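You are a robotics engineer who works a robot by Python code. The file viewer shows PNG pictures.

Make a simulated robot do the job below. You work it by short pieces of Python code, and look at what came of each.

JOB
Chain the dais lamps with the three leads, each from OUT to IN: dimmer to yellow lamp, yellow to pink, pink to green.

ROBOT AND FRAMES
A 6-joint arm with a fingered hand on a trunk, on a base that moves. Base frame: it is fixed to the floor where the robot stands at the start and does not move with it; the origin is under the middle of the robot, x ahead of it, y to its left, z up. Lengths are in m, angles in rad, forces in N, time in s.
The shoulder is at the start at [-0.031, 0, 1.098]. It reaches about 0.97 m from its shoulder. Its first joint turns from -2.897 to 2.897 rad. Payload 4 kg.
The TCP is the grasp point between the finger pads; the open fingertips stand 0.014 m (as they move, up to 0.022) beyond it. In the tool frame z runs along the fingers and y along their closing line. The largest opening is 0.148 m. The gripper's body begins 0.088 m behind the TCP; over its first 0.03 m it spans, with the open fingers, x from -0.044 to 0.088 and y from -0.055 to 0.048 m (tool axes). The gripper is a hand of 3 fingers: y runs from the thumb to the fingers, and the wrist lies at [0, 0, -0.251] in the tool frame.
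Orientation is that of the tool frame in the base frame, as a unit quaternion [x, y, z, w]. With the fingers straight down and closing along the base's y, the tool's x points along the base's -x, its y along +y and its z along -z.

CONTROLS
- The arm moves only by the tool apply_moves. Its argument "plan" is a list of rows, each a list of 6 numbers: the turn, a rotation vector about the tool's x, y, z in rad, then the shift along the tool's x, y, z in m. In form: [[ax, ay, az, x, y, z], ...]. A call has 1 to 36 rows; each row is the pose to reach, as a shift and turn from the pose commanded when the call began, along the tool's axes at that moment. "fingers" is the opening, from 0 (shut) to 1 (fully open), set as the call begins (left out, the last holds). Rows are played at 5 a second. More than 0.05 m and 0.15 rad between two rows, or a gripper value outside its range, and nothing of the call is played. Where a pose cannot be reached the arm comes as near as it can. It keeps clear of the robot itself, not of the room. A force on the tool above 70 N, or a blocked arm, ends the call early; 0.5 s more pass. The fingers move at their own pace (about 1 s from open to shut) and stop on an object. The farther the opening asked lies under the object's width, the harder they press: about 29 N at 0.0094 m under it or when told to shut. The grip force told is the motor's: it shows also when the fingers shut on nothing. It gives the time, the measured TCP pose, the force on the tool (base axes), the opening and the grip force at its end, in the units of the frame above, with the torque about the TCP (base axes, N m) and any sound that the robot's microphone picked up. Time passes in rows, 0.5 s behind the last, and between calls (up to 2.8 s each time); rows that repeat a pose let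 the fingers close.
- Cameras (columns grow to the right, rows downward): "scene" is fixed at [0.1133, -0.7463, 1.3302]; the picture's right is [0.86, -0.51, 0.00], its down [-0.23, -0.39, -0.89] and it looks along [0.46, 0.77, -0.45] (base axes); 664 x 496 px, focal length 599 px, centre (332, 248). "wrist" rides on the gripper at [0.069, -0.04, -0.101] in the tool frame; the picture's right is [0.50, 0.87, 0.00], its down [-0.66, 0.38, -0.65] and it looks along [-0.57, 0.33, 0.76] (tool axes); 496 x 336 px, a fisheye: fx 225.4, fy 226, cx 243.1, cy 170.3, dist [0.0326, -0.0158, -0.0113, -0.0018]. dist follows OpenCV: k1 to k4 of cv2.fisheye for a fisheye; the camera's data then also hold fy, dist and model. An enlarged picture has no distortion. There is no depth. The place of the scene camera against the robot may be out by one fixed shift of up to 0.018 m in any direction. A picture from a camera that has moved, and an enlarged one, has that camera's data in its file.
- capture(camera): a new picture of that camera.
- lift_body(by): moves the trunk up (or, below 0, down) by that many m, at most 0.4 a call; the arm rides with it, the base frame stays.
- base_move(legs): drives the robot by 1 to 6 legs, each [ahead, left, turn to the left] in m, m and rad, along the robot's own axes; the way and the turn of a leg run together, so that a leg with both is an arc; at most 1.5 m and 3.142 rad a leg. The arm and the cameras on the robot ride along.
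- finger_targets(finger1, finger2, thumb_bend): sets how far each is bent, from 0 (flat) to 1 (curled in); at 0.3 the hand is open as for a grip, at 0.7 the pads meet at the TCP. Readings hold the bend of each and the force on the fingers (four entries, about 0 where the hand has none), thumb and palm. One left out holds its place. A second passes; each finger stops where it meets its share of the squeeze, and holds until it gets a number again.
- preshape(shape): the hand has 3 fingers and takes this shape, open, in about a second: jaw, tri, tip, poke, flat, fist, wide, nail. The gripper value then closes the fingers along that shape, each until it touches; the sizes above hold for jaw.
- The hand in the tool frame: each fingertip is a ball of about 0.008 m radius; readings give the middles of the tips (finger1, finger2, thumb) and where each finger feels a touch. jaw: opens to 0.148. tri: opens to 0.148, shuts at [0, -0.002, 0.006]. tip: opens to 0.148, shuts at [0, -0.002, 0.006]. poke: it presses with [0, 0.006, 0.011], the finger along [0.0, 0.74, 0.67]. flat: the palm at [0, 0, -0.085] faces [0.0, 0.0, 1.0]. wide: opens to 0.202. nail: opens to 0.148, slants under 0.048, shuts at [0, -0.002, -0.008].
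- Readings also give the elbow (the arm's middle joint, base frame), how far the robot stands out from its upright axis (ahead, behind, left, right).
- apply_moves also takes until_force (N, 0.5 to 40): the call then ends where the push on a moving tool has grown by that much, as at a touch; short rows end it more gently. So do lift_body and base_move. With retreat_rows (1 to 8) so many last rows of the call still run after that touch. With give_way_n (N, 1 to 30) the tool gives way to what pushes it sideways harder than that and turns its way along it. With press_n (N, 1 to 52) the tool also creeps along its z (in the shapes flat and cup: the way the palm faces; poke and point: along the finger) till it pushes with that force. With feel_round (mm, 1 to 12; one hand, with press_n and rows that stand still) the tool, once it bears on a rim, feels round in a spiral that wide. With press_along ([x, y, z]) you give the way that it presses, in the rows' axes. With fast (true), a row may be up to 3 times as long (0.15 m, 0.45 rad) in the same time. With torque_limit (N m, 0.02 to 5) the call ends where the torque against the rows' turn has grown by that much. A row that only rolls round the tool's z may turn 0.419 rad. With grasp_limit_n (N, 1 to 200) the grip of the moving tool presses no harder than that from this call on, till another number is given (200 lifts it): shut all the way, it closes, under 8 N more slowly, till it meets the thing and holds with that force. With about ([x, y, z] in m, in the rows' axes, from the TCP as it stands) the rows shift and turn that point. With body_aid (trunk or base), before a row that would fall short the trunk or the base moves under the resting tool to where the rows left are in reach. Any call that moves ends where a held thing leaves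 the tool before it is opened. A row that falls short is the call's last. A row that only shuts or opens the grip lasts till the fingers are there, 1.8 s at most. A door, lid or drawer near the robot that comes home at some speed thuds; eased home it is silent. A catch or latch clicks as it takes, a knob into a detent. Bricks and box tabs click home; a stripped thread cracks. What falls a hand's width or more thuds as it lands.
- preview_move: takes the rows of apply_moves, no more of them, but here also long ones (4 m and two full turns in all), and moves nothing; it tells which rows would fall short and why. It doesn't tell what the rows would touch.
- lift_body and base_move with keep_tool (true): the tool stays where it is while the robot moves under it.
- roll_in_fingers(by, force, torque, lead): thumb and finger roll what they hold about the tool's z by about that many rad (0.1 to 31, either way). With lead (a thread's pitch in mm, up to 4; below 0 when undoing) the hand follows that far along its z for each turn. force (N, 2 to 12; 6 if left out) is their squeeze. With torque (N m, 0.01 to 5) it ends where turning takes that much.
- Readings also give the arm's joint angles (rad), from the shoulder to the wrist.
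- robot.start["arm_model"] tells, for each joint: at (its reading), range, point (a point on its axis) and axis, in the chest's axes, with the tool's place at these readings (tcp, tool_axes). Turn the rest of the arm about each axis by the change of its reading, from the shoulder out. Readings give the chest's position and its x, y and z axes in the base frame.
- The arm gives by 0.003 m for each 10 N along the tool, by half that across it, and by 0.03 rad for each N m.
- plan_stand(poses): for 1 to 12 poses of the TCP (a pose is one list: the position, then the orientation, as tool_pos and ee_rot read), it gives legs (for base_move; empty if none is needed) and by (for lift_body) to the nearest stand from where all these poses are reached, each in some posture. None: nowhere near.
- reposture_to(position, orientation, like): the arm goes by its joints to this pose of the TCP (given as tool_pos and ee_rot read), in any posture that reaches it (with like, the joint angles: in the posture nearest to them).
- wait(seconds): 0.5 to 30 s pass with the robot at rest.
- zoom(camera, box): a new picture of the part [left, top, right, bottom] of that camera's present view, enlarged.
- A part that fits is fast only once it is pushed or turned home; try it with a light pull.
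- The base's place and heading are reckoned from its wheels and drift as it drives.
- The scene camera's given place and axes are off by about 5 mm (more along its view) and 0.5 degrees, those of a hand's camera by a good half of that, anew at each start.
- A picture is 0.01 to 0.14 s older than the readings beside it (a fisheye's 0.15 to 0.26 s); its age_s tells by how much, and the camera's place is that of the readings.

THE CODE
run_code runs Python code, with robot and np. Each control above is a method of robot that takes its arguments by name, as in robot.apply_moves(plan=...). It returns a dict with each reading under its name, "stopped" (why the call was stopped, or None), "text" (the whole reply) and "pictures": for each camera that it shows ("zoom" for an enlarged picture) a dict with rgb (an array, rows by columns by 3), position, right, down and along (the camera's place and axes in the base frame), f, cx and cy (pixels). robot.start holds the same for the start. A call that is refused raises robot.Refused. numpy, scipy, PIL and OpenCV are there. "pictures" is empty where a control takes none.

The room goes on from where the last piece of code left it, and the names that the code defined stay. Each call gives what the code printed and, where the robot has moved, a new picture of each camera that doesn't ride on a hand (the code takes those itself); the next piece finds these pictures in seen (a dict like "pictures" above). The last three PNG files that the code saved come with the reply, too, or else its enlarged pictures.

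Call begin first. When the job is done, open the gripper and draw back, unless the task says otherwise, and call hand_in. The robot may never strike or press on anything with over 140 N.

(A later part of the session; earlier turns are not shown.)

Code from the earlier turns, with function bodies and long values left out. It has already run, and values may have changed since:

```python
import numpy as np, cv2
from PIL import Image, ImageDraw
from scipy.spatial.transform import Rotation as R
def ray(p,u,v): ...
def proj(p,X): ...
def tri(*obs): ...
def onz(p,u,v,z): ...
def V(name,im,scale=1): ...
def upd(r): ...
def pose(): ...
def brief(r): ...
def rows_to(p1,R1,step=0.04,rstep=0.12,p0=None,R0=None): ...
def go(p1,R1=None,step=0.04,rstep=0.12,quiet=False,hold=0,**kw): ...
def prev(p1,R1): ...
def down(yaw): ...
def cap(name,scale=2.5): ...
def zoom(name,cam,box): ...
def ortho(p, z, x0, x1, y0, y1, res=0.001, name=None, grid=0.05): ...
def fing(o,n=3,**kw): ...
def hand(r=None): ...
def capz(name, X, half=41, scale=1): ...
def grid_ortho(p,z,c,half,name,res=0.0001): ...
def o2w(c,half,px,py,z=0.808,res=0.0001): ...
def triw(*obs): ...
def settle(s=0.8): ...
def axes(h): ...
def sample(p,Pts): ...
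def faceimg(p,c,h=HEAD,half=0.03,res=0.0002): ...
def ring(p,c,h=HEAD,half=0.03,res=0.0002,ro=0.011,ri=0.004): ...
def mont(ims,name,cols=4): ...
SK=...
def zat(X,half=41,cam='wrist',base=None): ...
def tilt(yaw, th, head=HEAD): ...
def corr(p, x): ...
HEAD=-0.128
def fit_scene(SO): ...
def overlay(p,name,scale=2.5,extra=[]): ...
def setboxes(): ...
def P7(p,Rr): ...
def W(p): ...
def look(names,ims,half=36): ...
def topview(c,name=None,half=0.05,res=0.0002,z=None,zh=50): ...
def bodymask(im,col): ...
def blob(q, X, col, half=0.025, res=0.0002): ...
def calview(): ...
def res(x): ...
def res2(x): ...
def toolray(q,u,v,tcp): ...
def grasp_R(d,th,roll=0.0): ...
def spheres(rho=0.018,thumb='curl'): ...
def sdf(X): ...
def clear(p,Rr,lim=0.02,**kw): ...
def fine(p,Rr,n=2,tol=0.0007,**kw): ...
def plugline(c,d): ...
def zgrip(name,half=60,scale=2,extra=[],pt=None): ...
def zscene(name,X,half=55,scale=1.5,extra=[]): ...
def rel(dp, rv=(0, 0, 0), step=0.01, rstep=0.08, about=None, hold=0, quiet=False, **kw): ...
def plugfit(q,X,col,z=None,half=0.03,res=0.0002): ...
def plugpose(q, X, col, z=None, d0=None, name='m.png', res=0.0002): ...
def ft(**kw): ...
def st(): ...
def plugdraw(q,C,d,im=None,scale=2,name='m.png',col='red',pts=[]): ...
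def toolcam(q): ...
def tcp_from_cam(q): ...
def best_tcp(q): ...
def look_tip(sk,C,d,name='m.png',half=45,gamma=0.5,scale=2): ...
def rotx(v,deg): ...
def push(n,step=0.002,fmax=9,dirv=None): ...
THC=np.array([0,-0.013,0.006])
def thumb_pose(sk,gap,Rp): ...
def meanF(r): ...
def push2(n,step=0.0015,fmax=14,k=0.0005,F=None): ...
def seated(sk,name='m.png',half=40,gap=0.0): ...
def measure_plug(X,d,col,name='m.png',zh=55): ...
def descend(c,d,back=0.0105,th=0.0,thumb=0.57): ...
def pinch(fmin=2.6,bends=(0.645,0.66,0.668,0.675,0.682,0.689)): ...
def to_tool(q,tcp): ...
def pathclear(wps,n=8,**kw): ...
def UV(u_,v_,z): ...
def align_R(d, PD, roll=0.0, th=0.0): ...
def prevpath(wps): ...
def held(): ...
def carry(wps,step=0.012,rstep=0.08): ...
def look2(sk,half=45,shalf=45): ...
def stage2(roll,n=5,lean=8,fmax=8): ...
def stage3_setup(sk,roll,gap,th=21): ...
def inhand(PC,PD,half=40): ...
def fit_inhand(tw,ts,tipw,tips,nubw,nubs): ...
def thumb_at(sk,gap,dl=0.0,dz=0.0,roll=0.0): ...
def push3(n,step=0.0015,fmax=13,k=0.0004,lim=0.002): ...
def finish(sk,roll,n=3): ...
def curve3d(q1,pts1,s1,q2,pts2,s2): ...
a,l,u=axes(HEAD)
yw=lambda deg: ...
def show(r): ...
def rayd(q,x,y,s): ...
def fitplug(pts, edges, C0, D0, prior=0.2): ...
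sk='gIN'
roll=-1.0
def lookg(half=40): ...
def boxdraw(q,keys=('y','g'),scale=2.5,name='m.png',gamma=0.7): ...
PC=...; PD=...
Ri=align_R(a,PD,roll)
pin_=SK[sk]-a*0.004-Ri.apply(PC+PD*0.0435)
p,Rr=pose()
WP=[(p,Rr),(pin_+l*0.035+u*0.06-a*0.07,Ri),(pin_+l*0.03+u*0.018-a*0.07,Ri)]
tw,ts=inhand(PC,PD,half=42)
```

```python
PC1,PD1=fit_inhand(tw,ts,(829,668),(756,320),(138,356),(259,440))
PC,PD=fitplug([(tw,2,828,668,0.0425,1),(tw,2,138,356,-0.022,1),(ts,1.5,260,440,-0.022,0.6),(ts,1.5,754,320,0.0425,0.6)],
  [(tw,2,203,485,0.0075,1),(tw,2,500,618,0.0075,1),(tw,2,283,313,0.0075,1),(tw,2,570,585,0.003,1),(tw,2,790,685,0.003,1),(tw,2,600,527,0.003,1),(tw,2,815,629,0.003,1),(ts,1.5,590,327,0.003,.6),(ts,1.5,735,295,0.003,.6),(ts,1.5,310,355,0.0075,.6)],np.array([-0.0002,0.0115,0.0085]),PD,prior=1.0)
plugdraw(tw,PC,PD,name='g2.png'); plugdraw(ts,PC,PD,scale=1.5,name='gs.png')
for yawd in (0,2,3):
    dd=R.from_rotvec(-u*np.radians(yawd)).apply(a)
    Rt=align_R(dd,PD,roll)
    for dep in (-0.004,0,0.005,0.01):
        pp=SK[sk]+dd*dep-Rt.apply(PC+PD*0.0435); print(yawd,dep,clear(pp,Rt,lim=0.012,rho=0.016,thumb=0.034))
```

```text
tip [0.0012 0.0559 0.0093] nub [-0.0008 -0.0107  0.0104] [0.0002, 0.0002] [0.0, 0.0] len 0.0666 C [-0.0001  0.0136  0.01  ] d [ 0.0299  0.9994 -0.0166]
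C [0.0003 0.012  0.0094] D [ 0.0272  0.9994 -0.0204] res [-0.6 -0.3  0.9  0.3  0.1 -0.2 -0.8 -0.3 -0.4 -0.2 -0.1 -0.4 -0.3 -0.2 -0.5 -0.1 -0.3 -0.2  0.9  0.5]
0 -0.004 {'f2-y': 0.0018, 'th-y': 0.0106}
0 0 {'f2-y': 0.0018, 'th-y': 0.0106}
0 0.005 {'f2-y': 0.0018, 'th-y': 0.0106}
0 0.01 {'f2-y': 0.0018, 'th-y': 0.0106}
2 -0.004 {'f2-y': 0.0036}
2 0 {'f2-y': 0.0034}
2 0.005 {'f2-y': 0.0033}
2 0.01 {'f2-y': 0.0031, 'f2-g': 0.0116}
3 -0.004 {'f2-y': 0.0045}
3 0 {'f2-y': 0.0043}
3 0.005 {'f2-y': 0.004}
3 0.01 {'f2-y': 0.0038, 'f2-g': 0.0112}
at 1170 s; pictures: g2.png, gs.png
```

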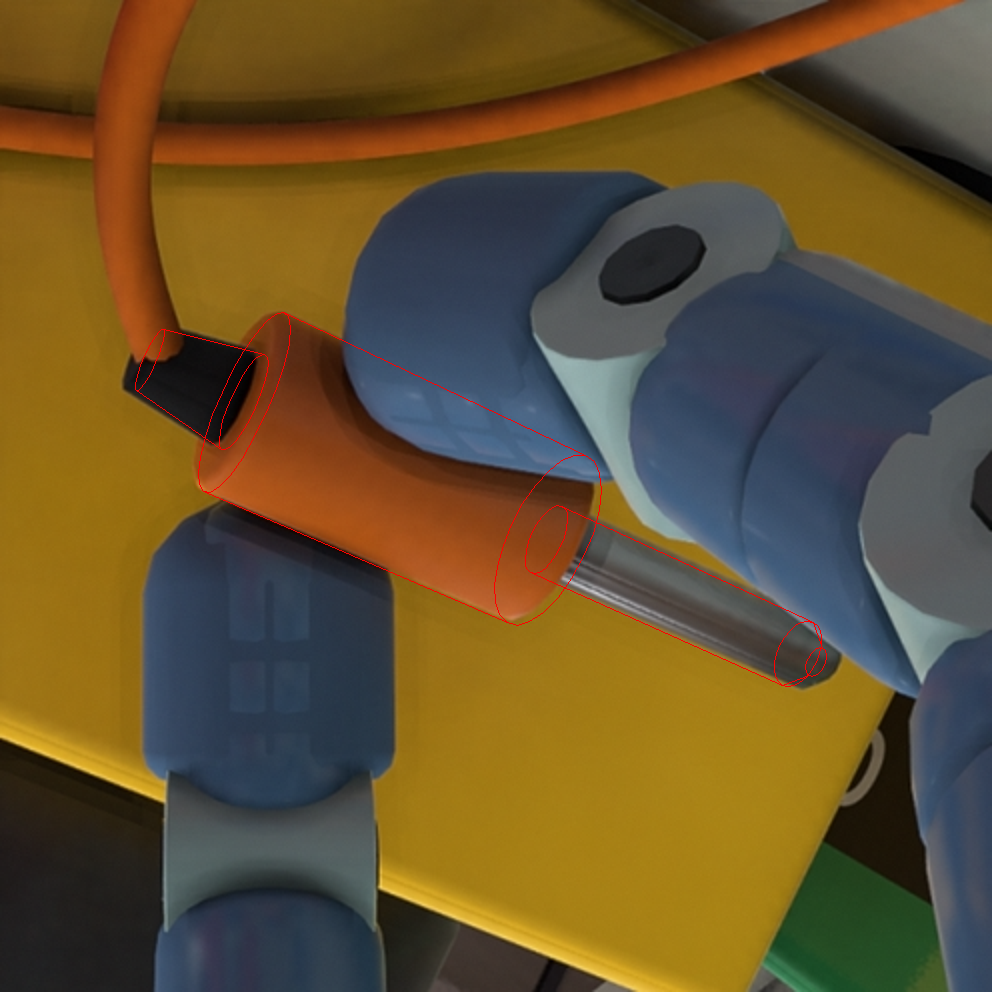

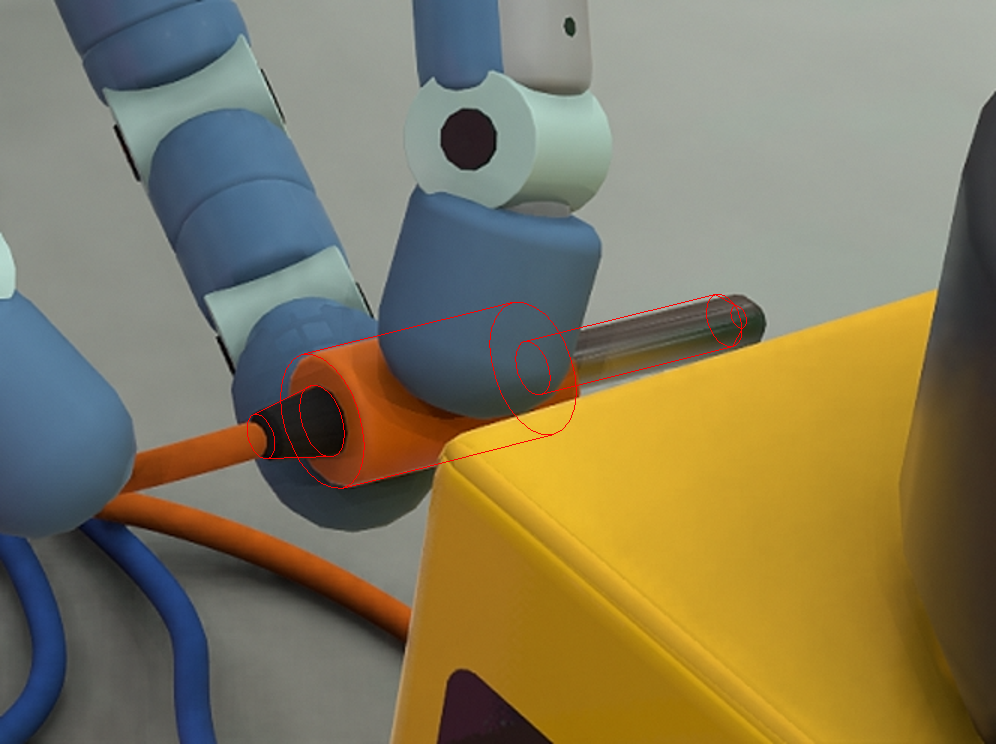

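```python
PC=np.array([0.0002,0.0116,0.0092])
dd=R.from_rotvec(-u*np.radians(2)).apply(a)
Ri=align_R(dd,PD,roll); pin0=SK[sk]-Ri.apply(PC+PD*0.0435)
WP=[pose(),(pin0-a*0.02+l*0.022+u*0.008,Ri),(pin0-a*0.010+l*0.008,Ri)]
print(pathclear(WP,rho=0.016,thumb=0.035)); prevpath(WP[1:])
for w in WP[1:]:
    r=go(*w,step=0.003,until_force=2.0)
    if r['stopped']: break
settle(); st()
cap('w0',2)
q=look_tip(sk,PC,PD,half=45,gamma=0.6)
```

```text
{'f2-y': 0.0113, 'pin-g': 0.0122, 'th-y': 0.0216, 'cam-table': 0.0228, 'f1-table': 0.0229}
every row is in reach
fingertips at the last pose, as now bent (base frame): [[0.69, -0.322, 0.833], [0.686, -0.338, 0.856], [0.647, -0.321, 0.845]]
t 1174.2 pos [0.6729, -0.3078, 0.856] q [0.681, 0.554, -0.366, 0.31] F [0.2, 0.0, -0.8] T [-0.03, 0.0, 0.0] w 0.029 ff 2.8 stop None
t 1175.8 pos [0.6822, -0.321, 0.8492] q [0.681, 0.553, -0.367, 0.309] F [-0.3, -0.6, -0.4] T [0.0, 0.01, 0.05] w 0.0268 ff 2.7 stop None
fingers w 0.027 bend [0.67, 0.64, 0.56] tips [[0.0105, 0.0077, 0.0054], [-0.0148, 0.0079, 0.0085], [0.0, -0.0342, 0.0062]] ff 2.9 [3.1, 2.7, 0.1, 0.0, 0.0, 0.0]
   touch [[0.0049, 0.0067, 0.0066], [-0.0083, 0.0085, 0.009], None] F [-0.5, -0.2, -0.4] pos [0.6822, -0.321, 0.8494] None
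tip->socket a,l,u (mm) [10.9 -7.3 -1.4] socket in tool [-0.0009  0.0649  0.0147]
at 1177 s; pictures: scene, w0.png, m.png
```

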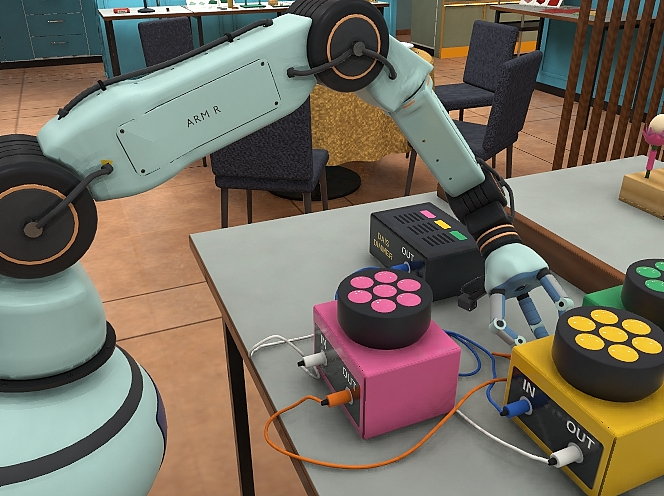

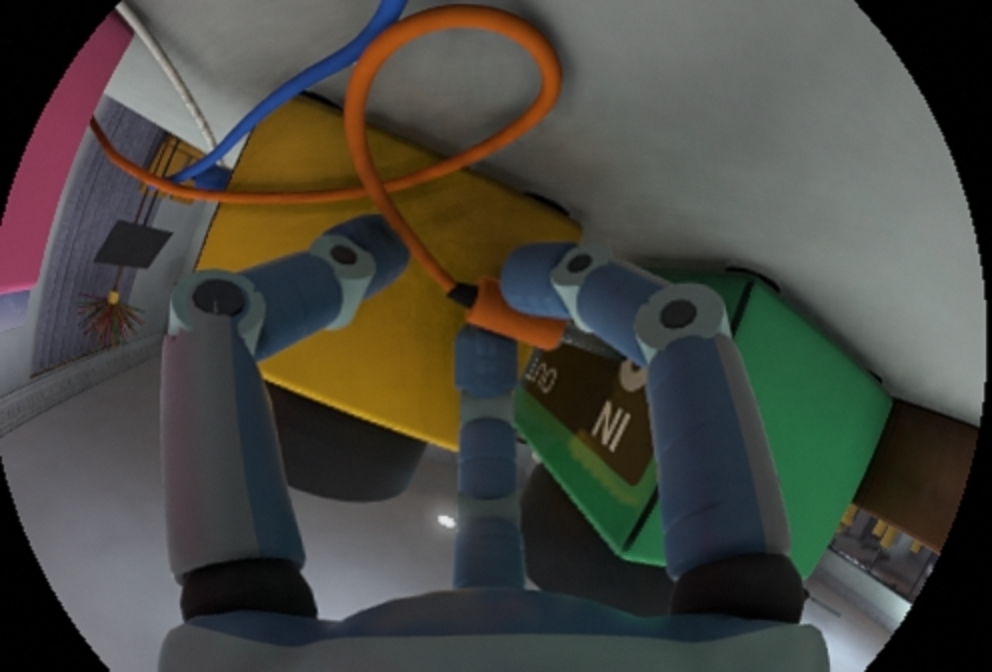

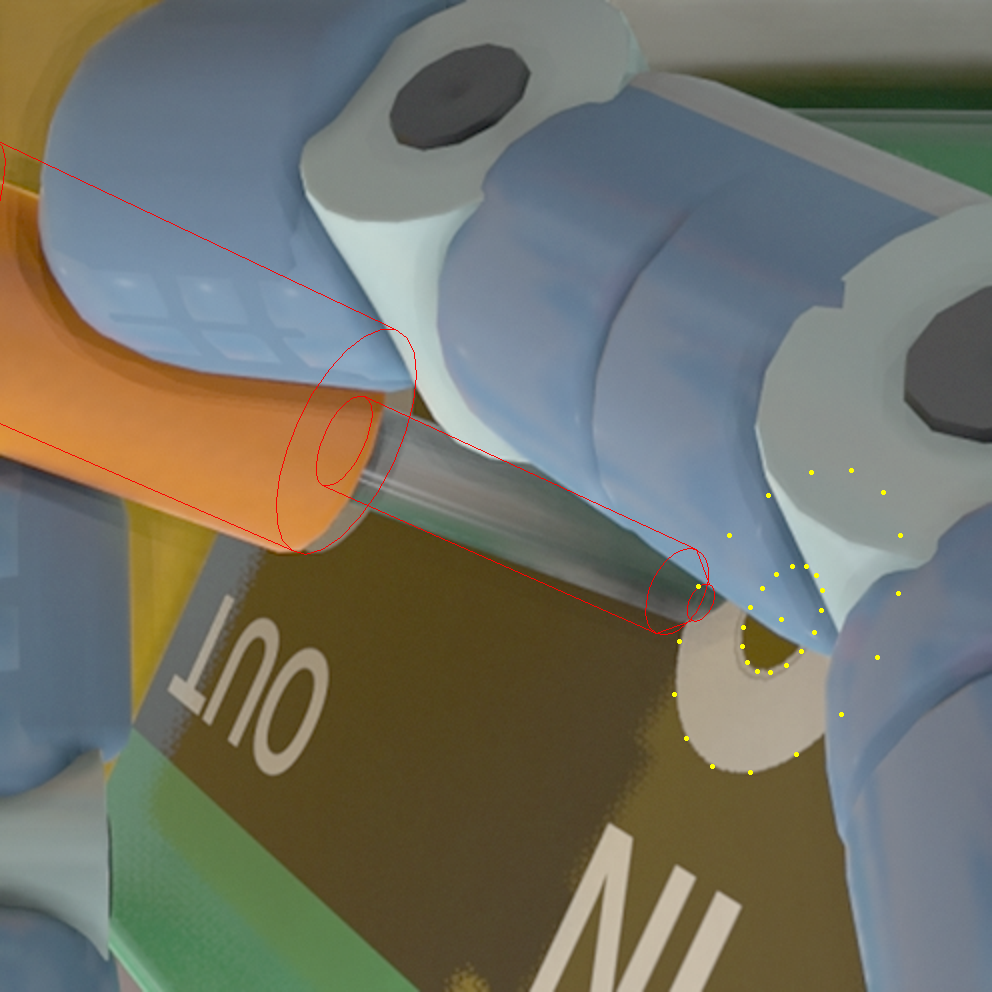

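```python
tw_old=tw
qw=zgrip('g2'); tw=toolcam(qw)
im=(255*(qw['rgb']/255.)**0.6).astype('u1')
plugdraw(tw,PC,PD,im,name='g2.png')
Image.fromarray(im).resize((992,992),Image.BICUBIC).save('g1.png')
r=settle(1.5); st(); print(meanF(r))
```

```text
fingers w 0.027 bend [0.67, 0.64, 0.56] tips [[0.0105, 0.0077, 0.0054], [-0.0148, 0.0079, 0.0085], [0.0, -0.0342, 0.0062]] ff 3.3 [3.1, 2.8, 0.0, 0.1, 0.0, 0.0]
   touch [[0.0048, 0.0067, 0.0074], [-0.0093, 0.0081, 0.0092], None] F [0.2, 0.7, 0.4] pos [0.6822, -0.321, 0.8494] None
[ 0.0458  0.0361 -0.13  ]
at 1178 s; pictures: scene, g2.png, g1.png
```

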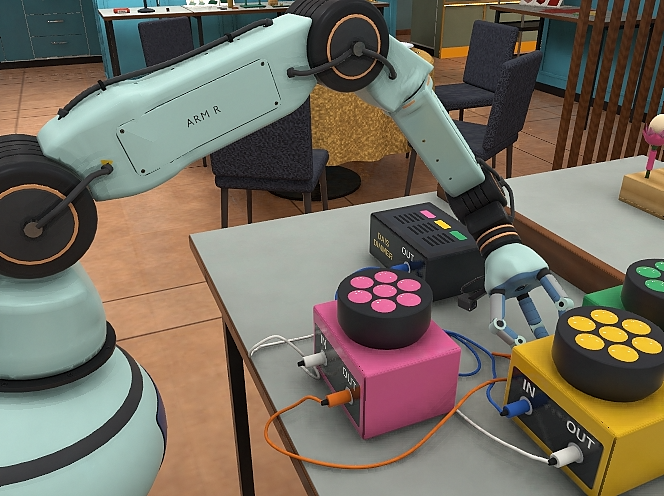

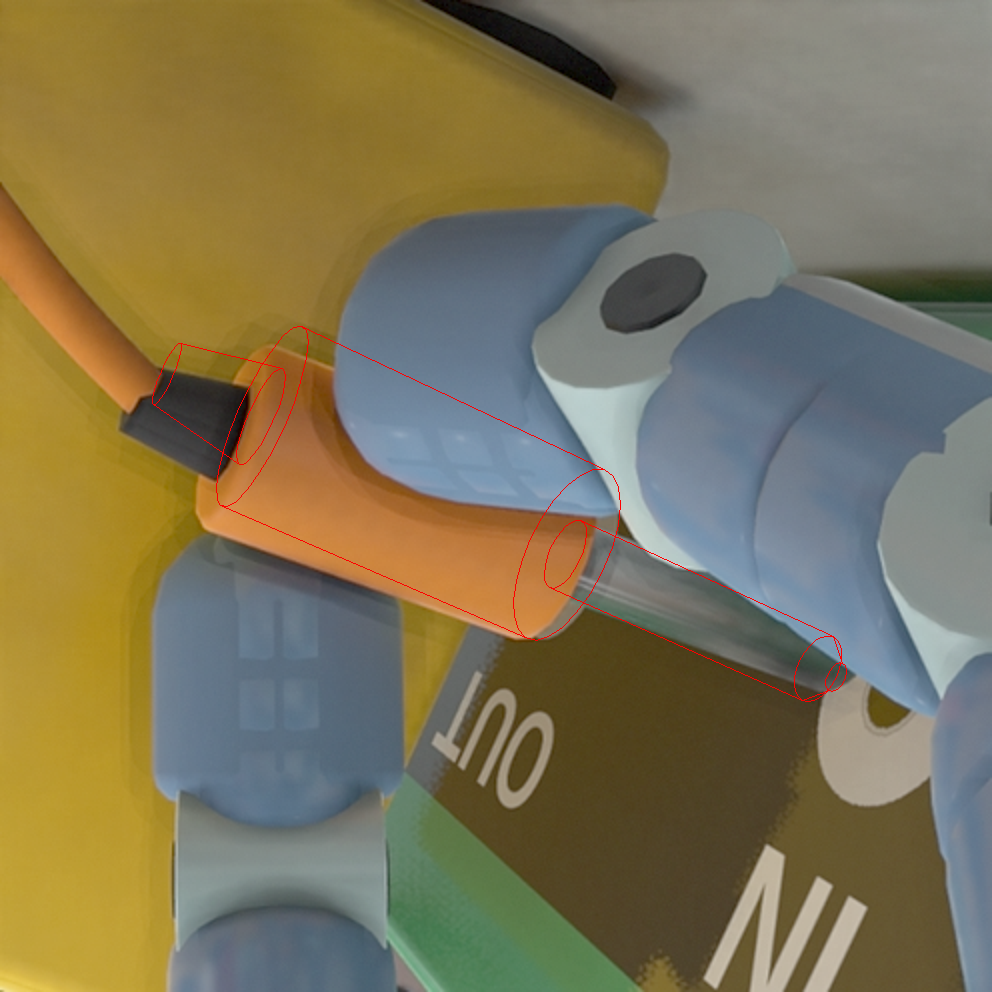

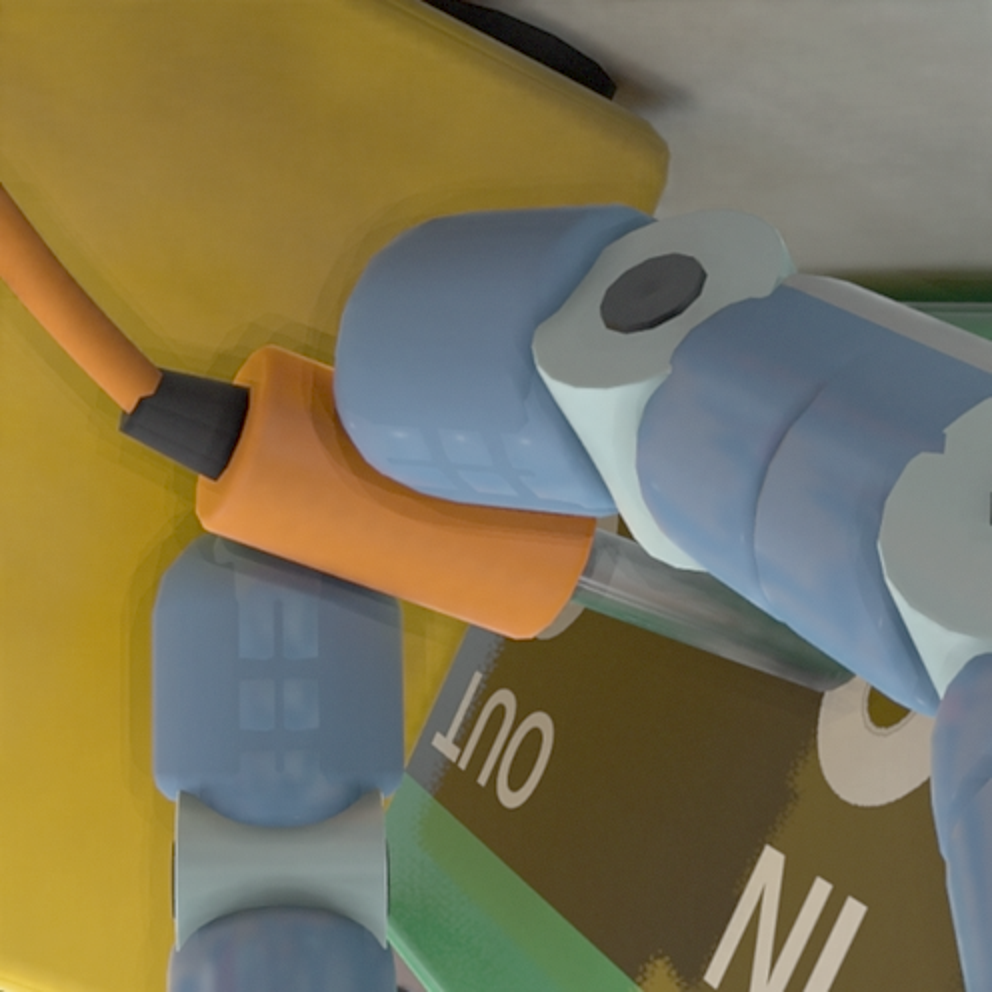

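```python
PC,PD=fitplug([(tw,2,843,664,0.0425,0.7),(tw,2,141,399,-0.022,1)],
  [(tw,2,210,528,0.0075,1),(tw,2,510,637,0.0075,1),(tw,2,278,346,0.0075,1),(tw,2,330,365,0.0075,1),(tw,2,585,608,0.003,1),(tw,2,820,688,0.003,1),(tw,2,610,532,0.003,1)],np.array([-0.0018,0.0105,0.0083]),PD,prior=1.0)
plugdraw(tw,PC,PD,im,name='g2.png')
Ri=align_R(dd,PD,roll); pin0=SK[sk]-Ri.apply(PC+PD*0.0435)
for dep in (-0.004,0,0.005,0.01): print(dep,clear(pin0+dd*dep,Ri,lim=0.02,rho=0.016,thumb=0.034))
```

```text
C [-0.001   0.0106  0.0088] D [ 0.0951  0.9954 -0.0097] res [ 0.  -0.1 -0.1  0.1 -0.2 -0.   0.1  0.2  0.2 -0.2  0.3  0.5  0.8]
-0.004 {'f2-y': 0.0038, 'th-y': 0.0152, 'cam-table': 0.0184, 'f1-y': 0.0186}
0 {'f2-y': 0.0037, 'th-y': 0.015, 'cam-table': 0.0184, 'f1-y': 0.0185}
0.005 {'f2-y': 0.0035, 'th-y': 0.0149, 'f1-g': 0.0172, 'f1-y': 0.0183, 'cam-table': 0.0184, 'f2-g': 0.0185}
0.01 {'f2-y': 0.0033, 'f1-g': 0.0126, 'f2-g': 0.0135, 'th-y': 0.0147, 'f1-y': 0.0182, 'cam-table': 0.0184}
at 1178 s; pictures: g2.png
```

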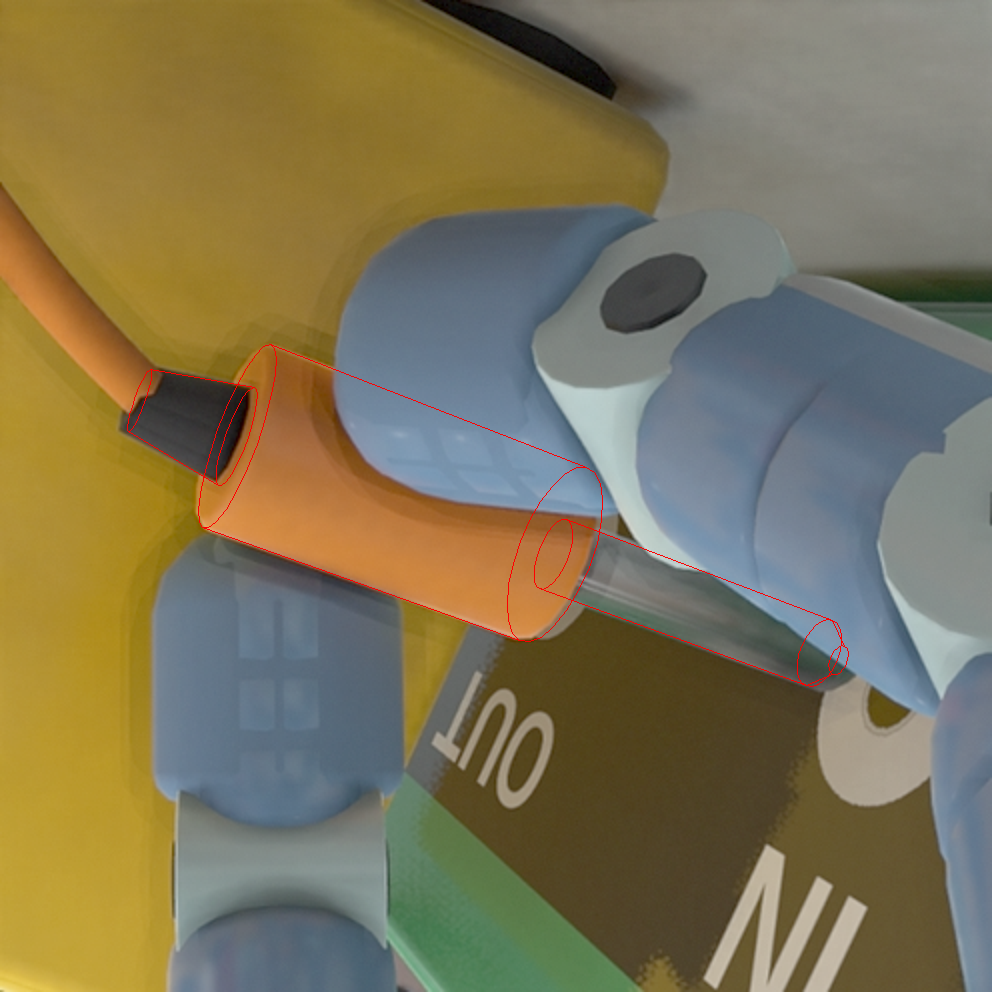

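```python
a,l,u=axes(HEAD)
print(pose()[0], pin0-dd*0.004)
print(clear(pin0-dd*0.004,Ri))
r=go(pin0-dd*0.004,Ri,step=0.002,until_force=2)
settle(); st()
q=look_tip(sk,PC,PD,half=45,gamma=0.6)
```

```text
[ 0.6822 -0.321   0.8494] [ 0.6884 -0.3289  0.8464]
{'f2-y': 0.0028, 'cam-table': 0.0184, 'f1-y': 0.0194}
t 1179.7 pos [0.689, -0.3281, 0.8456] q [0.693, 0.538, -0.355, 0.322] F [0.5, -0.1, -0.9] T [0.0, 0.0, 0.01] w 0.027 ff 2.9 stop None
fingers w 0.027 bend [0.67, 0.64, 0.56] tips [[0.0105, 0.0077, 0.0054], [-0.0148, 0.0079, 0.0085], [0.0, -0.0342, 0.0062]] ff 2.7 [3.1, 2.8, 0.1, 0.0, 0.0, 0.0]
   touch [[0.0048, 0.0073, 0.0073], [-0.0088, 0.0084, 0.0087], None] F [0.7, 0.0, -0.1] pos [0.689, -0.328, 0.8457] None
tip->socket a,l,u (mm) [ 4.3 -0.6  1.3] socket in tool [0.002  0.0569 0.008 ]
at 1180 s; pictures: scene, m.png
```

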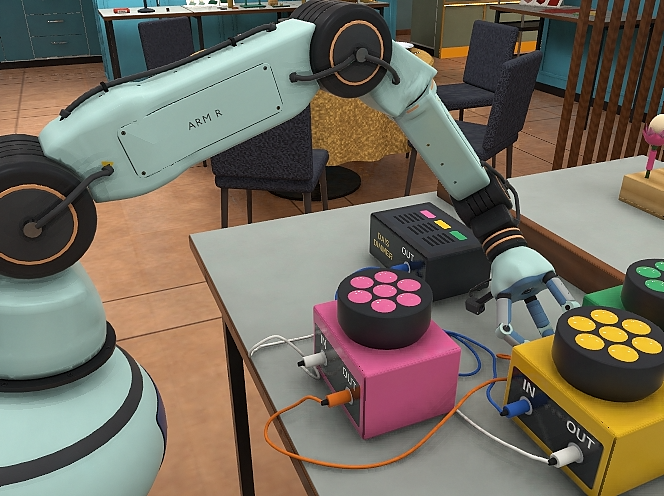

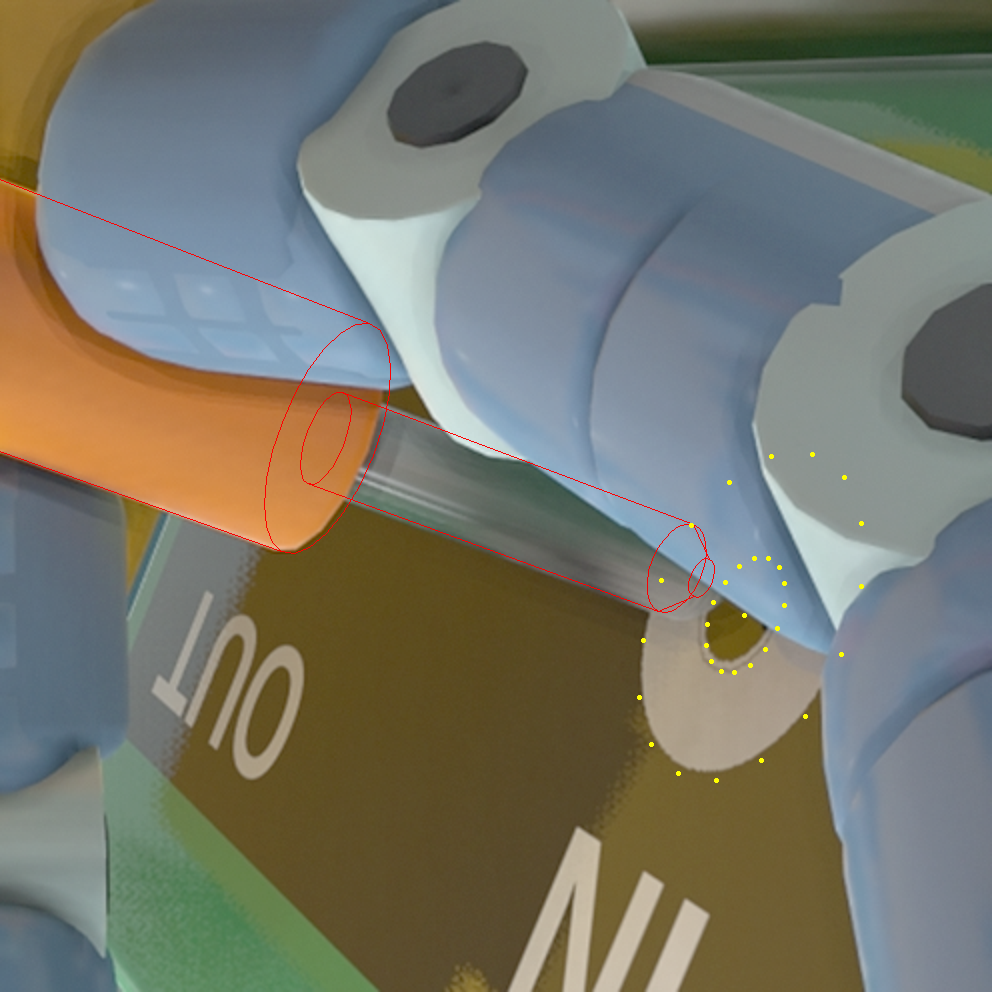

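```python
rel(l*(-0.0003)+u*0.0010,step=0.001,hold=1,quiet=True); settle()
p_before=pose()[0]
r=rel(dd*0.014,step=0.001,until_force=2.0)
settle(); st()
print('went',(pose()[0]-p_before)@dd)
q=look_tip(sk,PC,PD,half=45,gamma=0.6)
```

```text
t 1185.1 pos [0.7026, -0.3311, 0.8471] q [0.693, 0.538, -0.355, 0.322] F [-2.3, -0.3, 0.3] T [-0.03, 0.05, -0.04] w 0.0264 ff 3.2 stop None
fingers w 0.0264 bend [0.68, 0.64, 0.56] tips [[0.0108, 0.0061, 0.0049], [-0.0158, 0.0076, 0.0078], [0.0, -0.0342, 0.0062]] ff 3.3 [3.0, 2.7, 0.0, 0.0, 0.1, 0.1]
   touch [[0.0054, 0.0069, 0.0063], [-0.0092, 0.0064, 0.009], None] F [-2.3, 0.5, -1.4] pos [0.7026, -0.3311, 0.847] None
went 0.013676708133142873
tip->socket a,l,u (mm) [-9.5  1.   0.3] socket in tool [0.0023 0.0429 0.0077]
at 1186 s; pictures: scene, m.png
```

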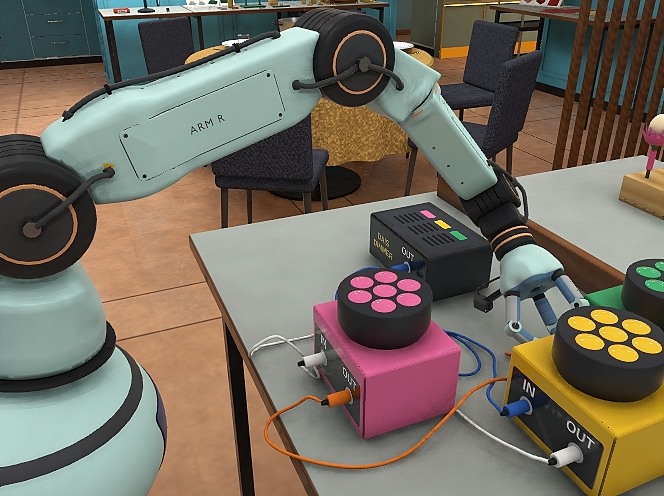

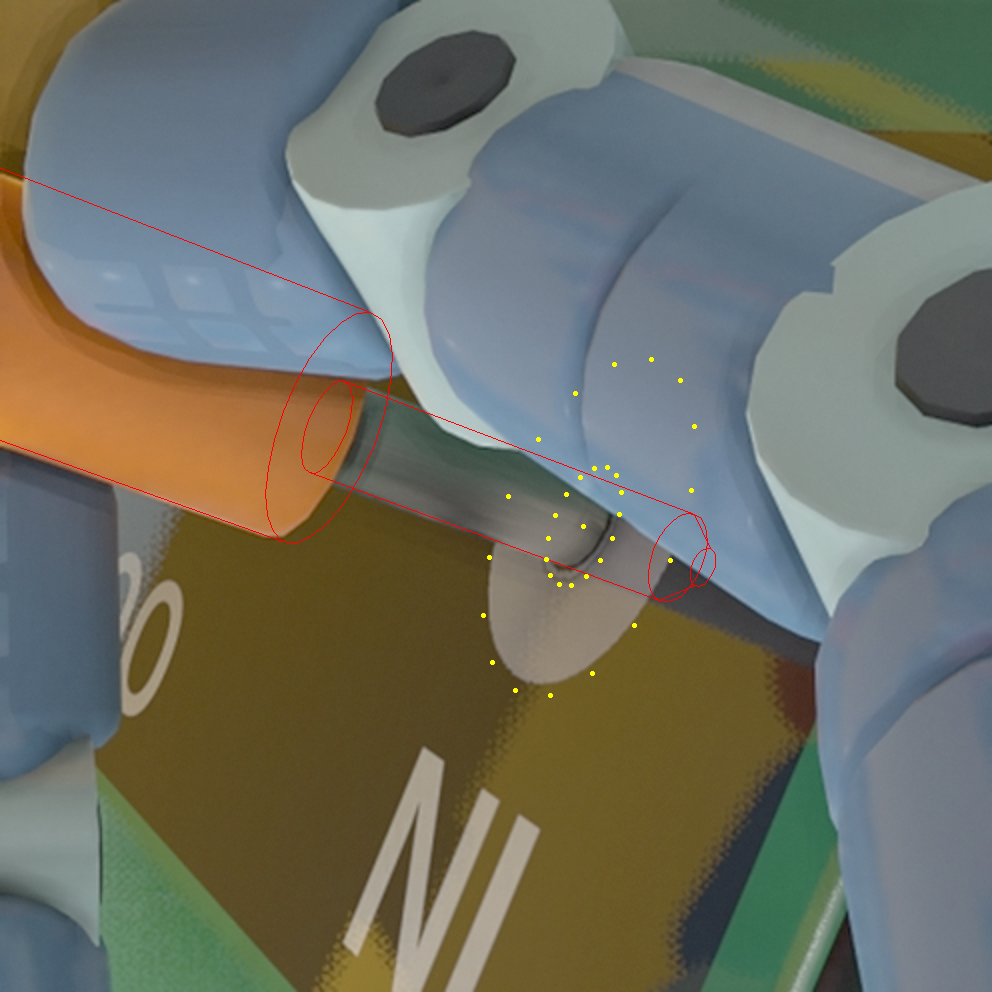

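```python
p,Rr=pose(); lr=R.from_rotvec(a*roll).apply(l)
print('now',clear(p,Rr))
for lean in (4,8,10):
    Rl=R.from_rotvec(-lr*np.radians(lean))*Rr
    ab=np.array([-0.001,0.007,0.008]); pl=p+Rr.apply(ab)-Rl.apply(ab)
    print(lean,clear(pl,Rl),clear(pl+a*0.009,Rl), clear(pl-l*0.001,Rl))
for th_ in (15,21,25):
    Rp=grasp_R(a,np.radians(th_),roll); up=R.from_rotvec(a*roll).apply(u)
    for gap in (0.016,0.011,0.0):
        pp=SK[sk]-a*(0.0425+gap)-Rp.apply(THC)
        print(th_,gap,clear(pp,Rp,rho=0.023,thumb=0.013))
print(meanF(settle(0.8)))
q=cap('wrist') if False else None
im=robot.capture(camera='wrist')['pictures']['wrist']['rgb']; Image.fromarray((255*(im/255.)**0.7).astype('u1')).resize((1240,840),Image.LANCZOS).save('w.png')
```

```text
now {'f2-y': 0.0025, 'f1-g': 0.0123, 'f2-g': 0.0123, 'th-g': 0.0191, 'f1-y': 0.0194, 'cam-table': 0.0194}
4 {'f2-y': 0.0025, 'f1-g': 0.0146, 'f2-g': 0.0159, 'cam-table': 0.0178, 'f1-y': 0.0196} {'f2-y': 0.0056, 'f1-g': 0.0058, 'f2-g': 0.007, 'th-g': 0.0119, 'cam-table': 0.0178} {'f2-y': 0.0015, 'f1-g': 0.0144, 'f2-g': 0.0159, 'cam-table': 0.0178, 'f1-y': 0.0186}
8 {'f2-y': 0.0025, 'cam-table': 0.0159, 'f1-g': 0.0168, 'f2-g': 0.0194, 'f1-y': 0.0197} {'f2-y': 0.0055, 'f1-g': 0.008, 'f2-g': 0.0106, 'th-g': 0.0139, 'cam-table': 0.0159} {'f2-y': 0.0015, 'cam-table': 0.0159, 'f1-g': 0.0166, 'f1-y': 0.0188, 'f2-g': 0.0194}
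10 {'f2-y': 0.0025, 'cam-table': 0.0148, 'f1-g': 0.0179, 'f1-y': 0.0198} {'f2-y': 0.0055, 'f1-g': 0.0091, 'f2-g': 0.0123, 'cam-table': 0.0148, 'th-g': 0.0148} {'f2-y': 0.0015, 'cam-table': 0.0148, 'f1-g': 0.0177, 'f1-y': 0.0188}
15 0.016 {'f2-y': 0.0011, 'th-y': 0.0064, 'cam-table': 0.0151}
15 0.011 {'f2-y': 0.0028, 'th-y': 0.0064, 'cam-table': 0.0151, 'f2-g': 0.0192, 'f1-g': 0.0198}
15 0.0 {'th-y': 0.0064, 'f2-g': 0.0083, 'f1-g': 0.0088, 'f2-y': 0.0109, 'cam-table': 0.0151}
21 0.016 {'f2-y': 0.0031, 'th-y': 0.0064, 'cam-table': 0.0114}
21 0.011 {'f2-y': 0.0043, 'th-y': 0.0064, 'cam-table': 0.0114}
21 0.0 {'th-y': 0.0064, 'cam-table': 0.0114, 'f2-y': 0.0114, 'f2-g': 0.0118, 'f1-g': 0.0119}
25 0.016 {'f2-y': 0.0044, 'th-y': 0.0064, 'cam-table': 0.0086}
25 0.011 {'f2-y': 0.0053, 'th-y': 0.0064, 'cam-table': 0.0086}
25 0.0 {'th-y': 0.0064, 'cam-table': 0.0086, 'f2-y': 0.0117, 'f2-g': 0.0128, 'f1-g': 0.0128}
[-1.8101  0.1199 -0.22  ]
at 1187 s; pictures: scene, w.png
```

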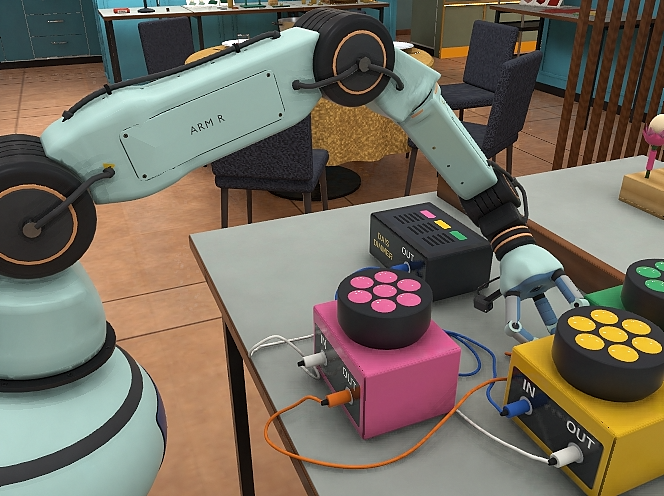

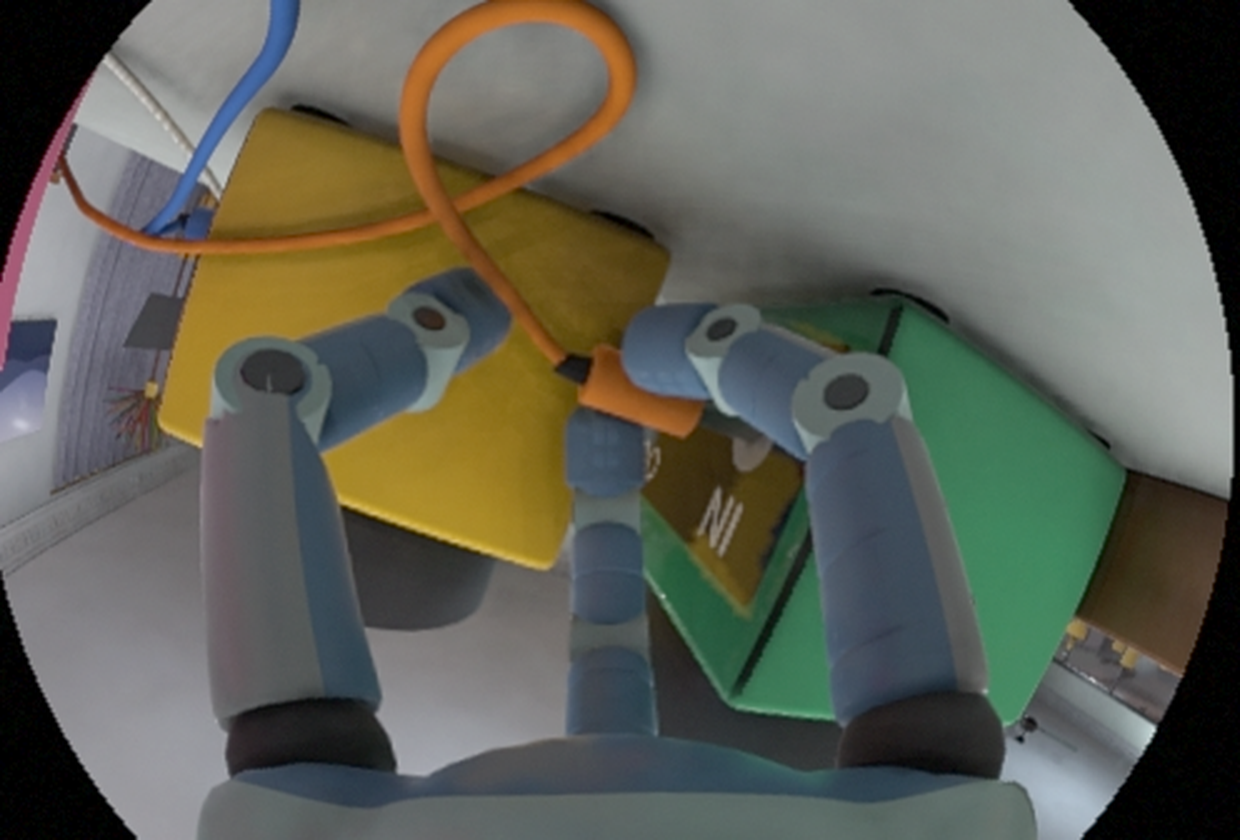

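```python
r=rel(-l*0.0004,rv=-lr*np.radians(8),rstep=0.02,about=[-0.001,0.007,0.008],quiet=True,until_force=4); settle(); st()
for b in [0.59,0.61,0.63,0.645,0.657,0.669,0.68]:
    r=ft(thumb_bend=b)
    if r['finger forces'][4]>0.5: break
settle(); st()
im=robot.capture(camera='wrist')['pictures']['wrist']['rgb']; Image.fromarray((255*(im/255.)**0.7).astype('u1')).resize((1240,840),Image.LANCZOS).save('w.png')
seated(sk,gap=0.020,half=55)
```

```text
fingers w 0.0283 bend [0.66, 0.65, 0.56] tips [[0.0123, 0.0081, 0.007], [-0.0143, 0.0064, 0.0083], [0.0, -0.0342, 0.0062]] ff 1.8 [2.2, 1.7, 0.1, 0.1, 0.0, 0.0]
   touch [[0.0065, 0.0083, 0.0086], [-0.0078, 0.0069, 0.0082], None] F [-1.6, 0.6, 0.4] pos [0.7011, -0.3326, 0.8455] None
fingers w 0.0215 bend [0.67, 0.65, 0.59] tips [[0.011, 0.0058, 0.0058], [-0.0153, 0.0059, 0.0066], [-0.0004, -0.0289, 0.0057]] ff 1.9 [1.8, 1.6, 0.0, 0.0, 0.0, 0.0]
   touch [[0.0063, 0.0059, 0.0082], [-0.0078, 0.0055, 0.0083], None] F [0.1, 0.4, -0.5] pos [0.7012, -0.3327, 0.8455] None
fingers w 0.02 bend [0.66, 0.65, 0.61] tips [[0.0116, 0.0082, 0.0059], [-0.0153, 0.0059, 0.0066], [-0.0002, -0.0246, 0.0065]] ff 2.0 [2.1, 1.6, 0.1, 0.1, 0.1, 0.1]
   touch [[0.0061, 0.0077, 0.0091], [-0.0082, 0.0069, 0.0088], None] F [-0.5, 1.0, -1.1] pos [0.701, -0.3325, 0.8455] None
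fingers w 0.0133 bend [0.68, 0.65, 0.63] tips [[0.0106, 0.0055, 0.0063], [-0.0153, 0.0059, 0.0066], [0.0003, -0.0216, 0.0061]] ff 1.7 [1.7, 1.2, 0.1, 0.0, 0.0, 0.0]
   touch [[0.006, 0.0047, 0.0093], [-0.008, 0.0063, 0.0093], None] F [-0.8, 0.5, 0.6] pos [0.7012, -0.3325, 0.8456] None
fingers w 0.0169 bend [0.66, 0.65, 0.64] tips [[0.0118, 0.0091, 0.0053], [-0.0153, 0.0059, 0.0066], [0.0, -0.0196, 0.0057]] ff 0.9 [1.1, 1.1, 0.0, 0.0, 0.1, 0.0]
   touch [[0.006, 0.0107, 0.0092], [-0.0081, 0.0063, 0.0088], None] F [-0.2, 0.5, -0.1] pos [0.7012, -0.3325, 0.8457] None
fingers w 0.0103 bend [0.68, 0.65, 0.66] tips [[0.0121, 0.004, 0.0053], [-0.0153, 0.0059, 0.0066], [0.0003, -0.0171, 0.0072]] ff 2.1 [1.1, 1.4, 0.0, 0.0, 2.3, 0.1]
   touch [[0.0072, 0.0058, 0.0094], [-0.0097, 0.0062, 0.0087], [-0.0004, -0.0105, 0.0081]] F [-3.0, 1.4, -0.2] pos [0.7003, -0.3312, 0.8461] None
fingers w 0.0105 bend [0.68, 0.65, 0.66] tips [[0.0121, 0.004, 0.0053], [-0.0153, 0.0059, 0.0066], [0.0003, -0.0171, 0.0072]] ff 2.4 [1.3, 1.4, 0.0, 0.0, 2.4, 0.1]
   touch [[0.006, 0.006, 0.0093], [-0.0083, 0.0062, 0.009], [-0.0013, -0.0107, 0.0088]] F [-3.5, 1.2, -0.2] pos [0.7003, -0.3312, 0.8461] None
at 1195 s; pictures: scene, w.png, m.png
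```

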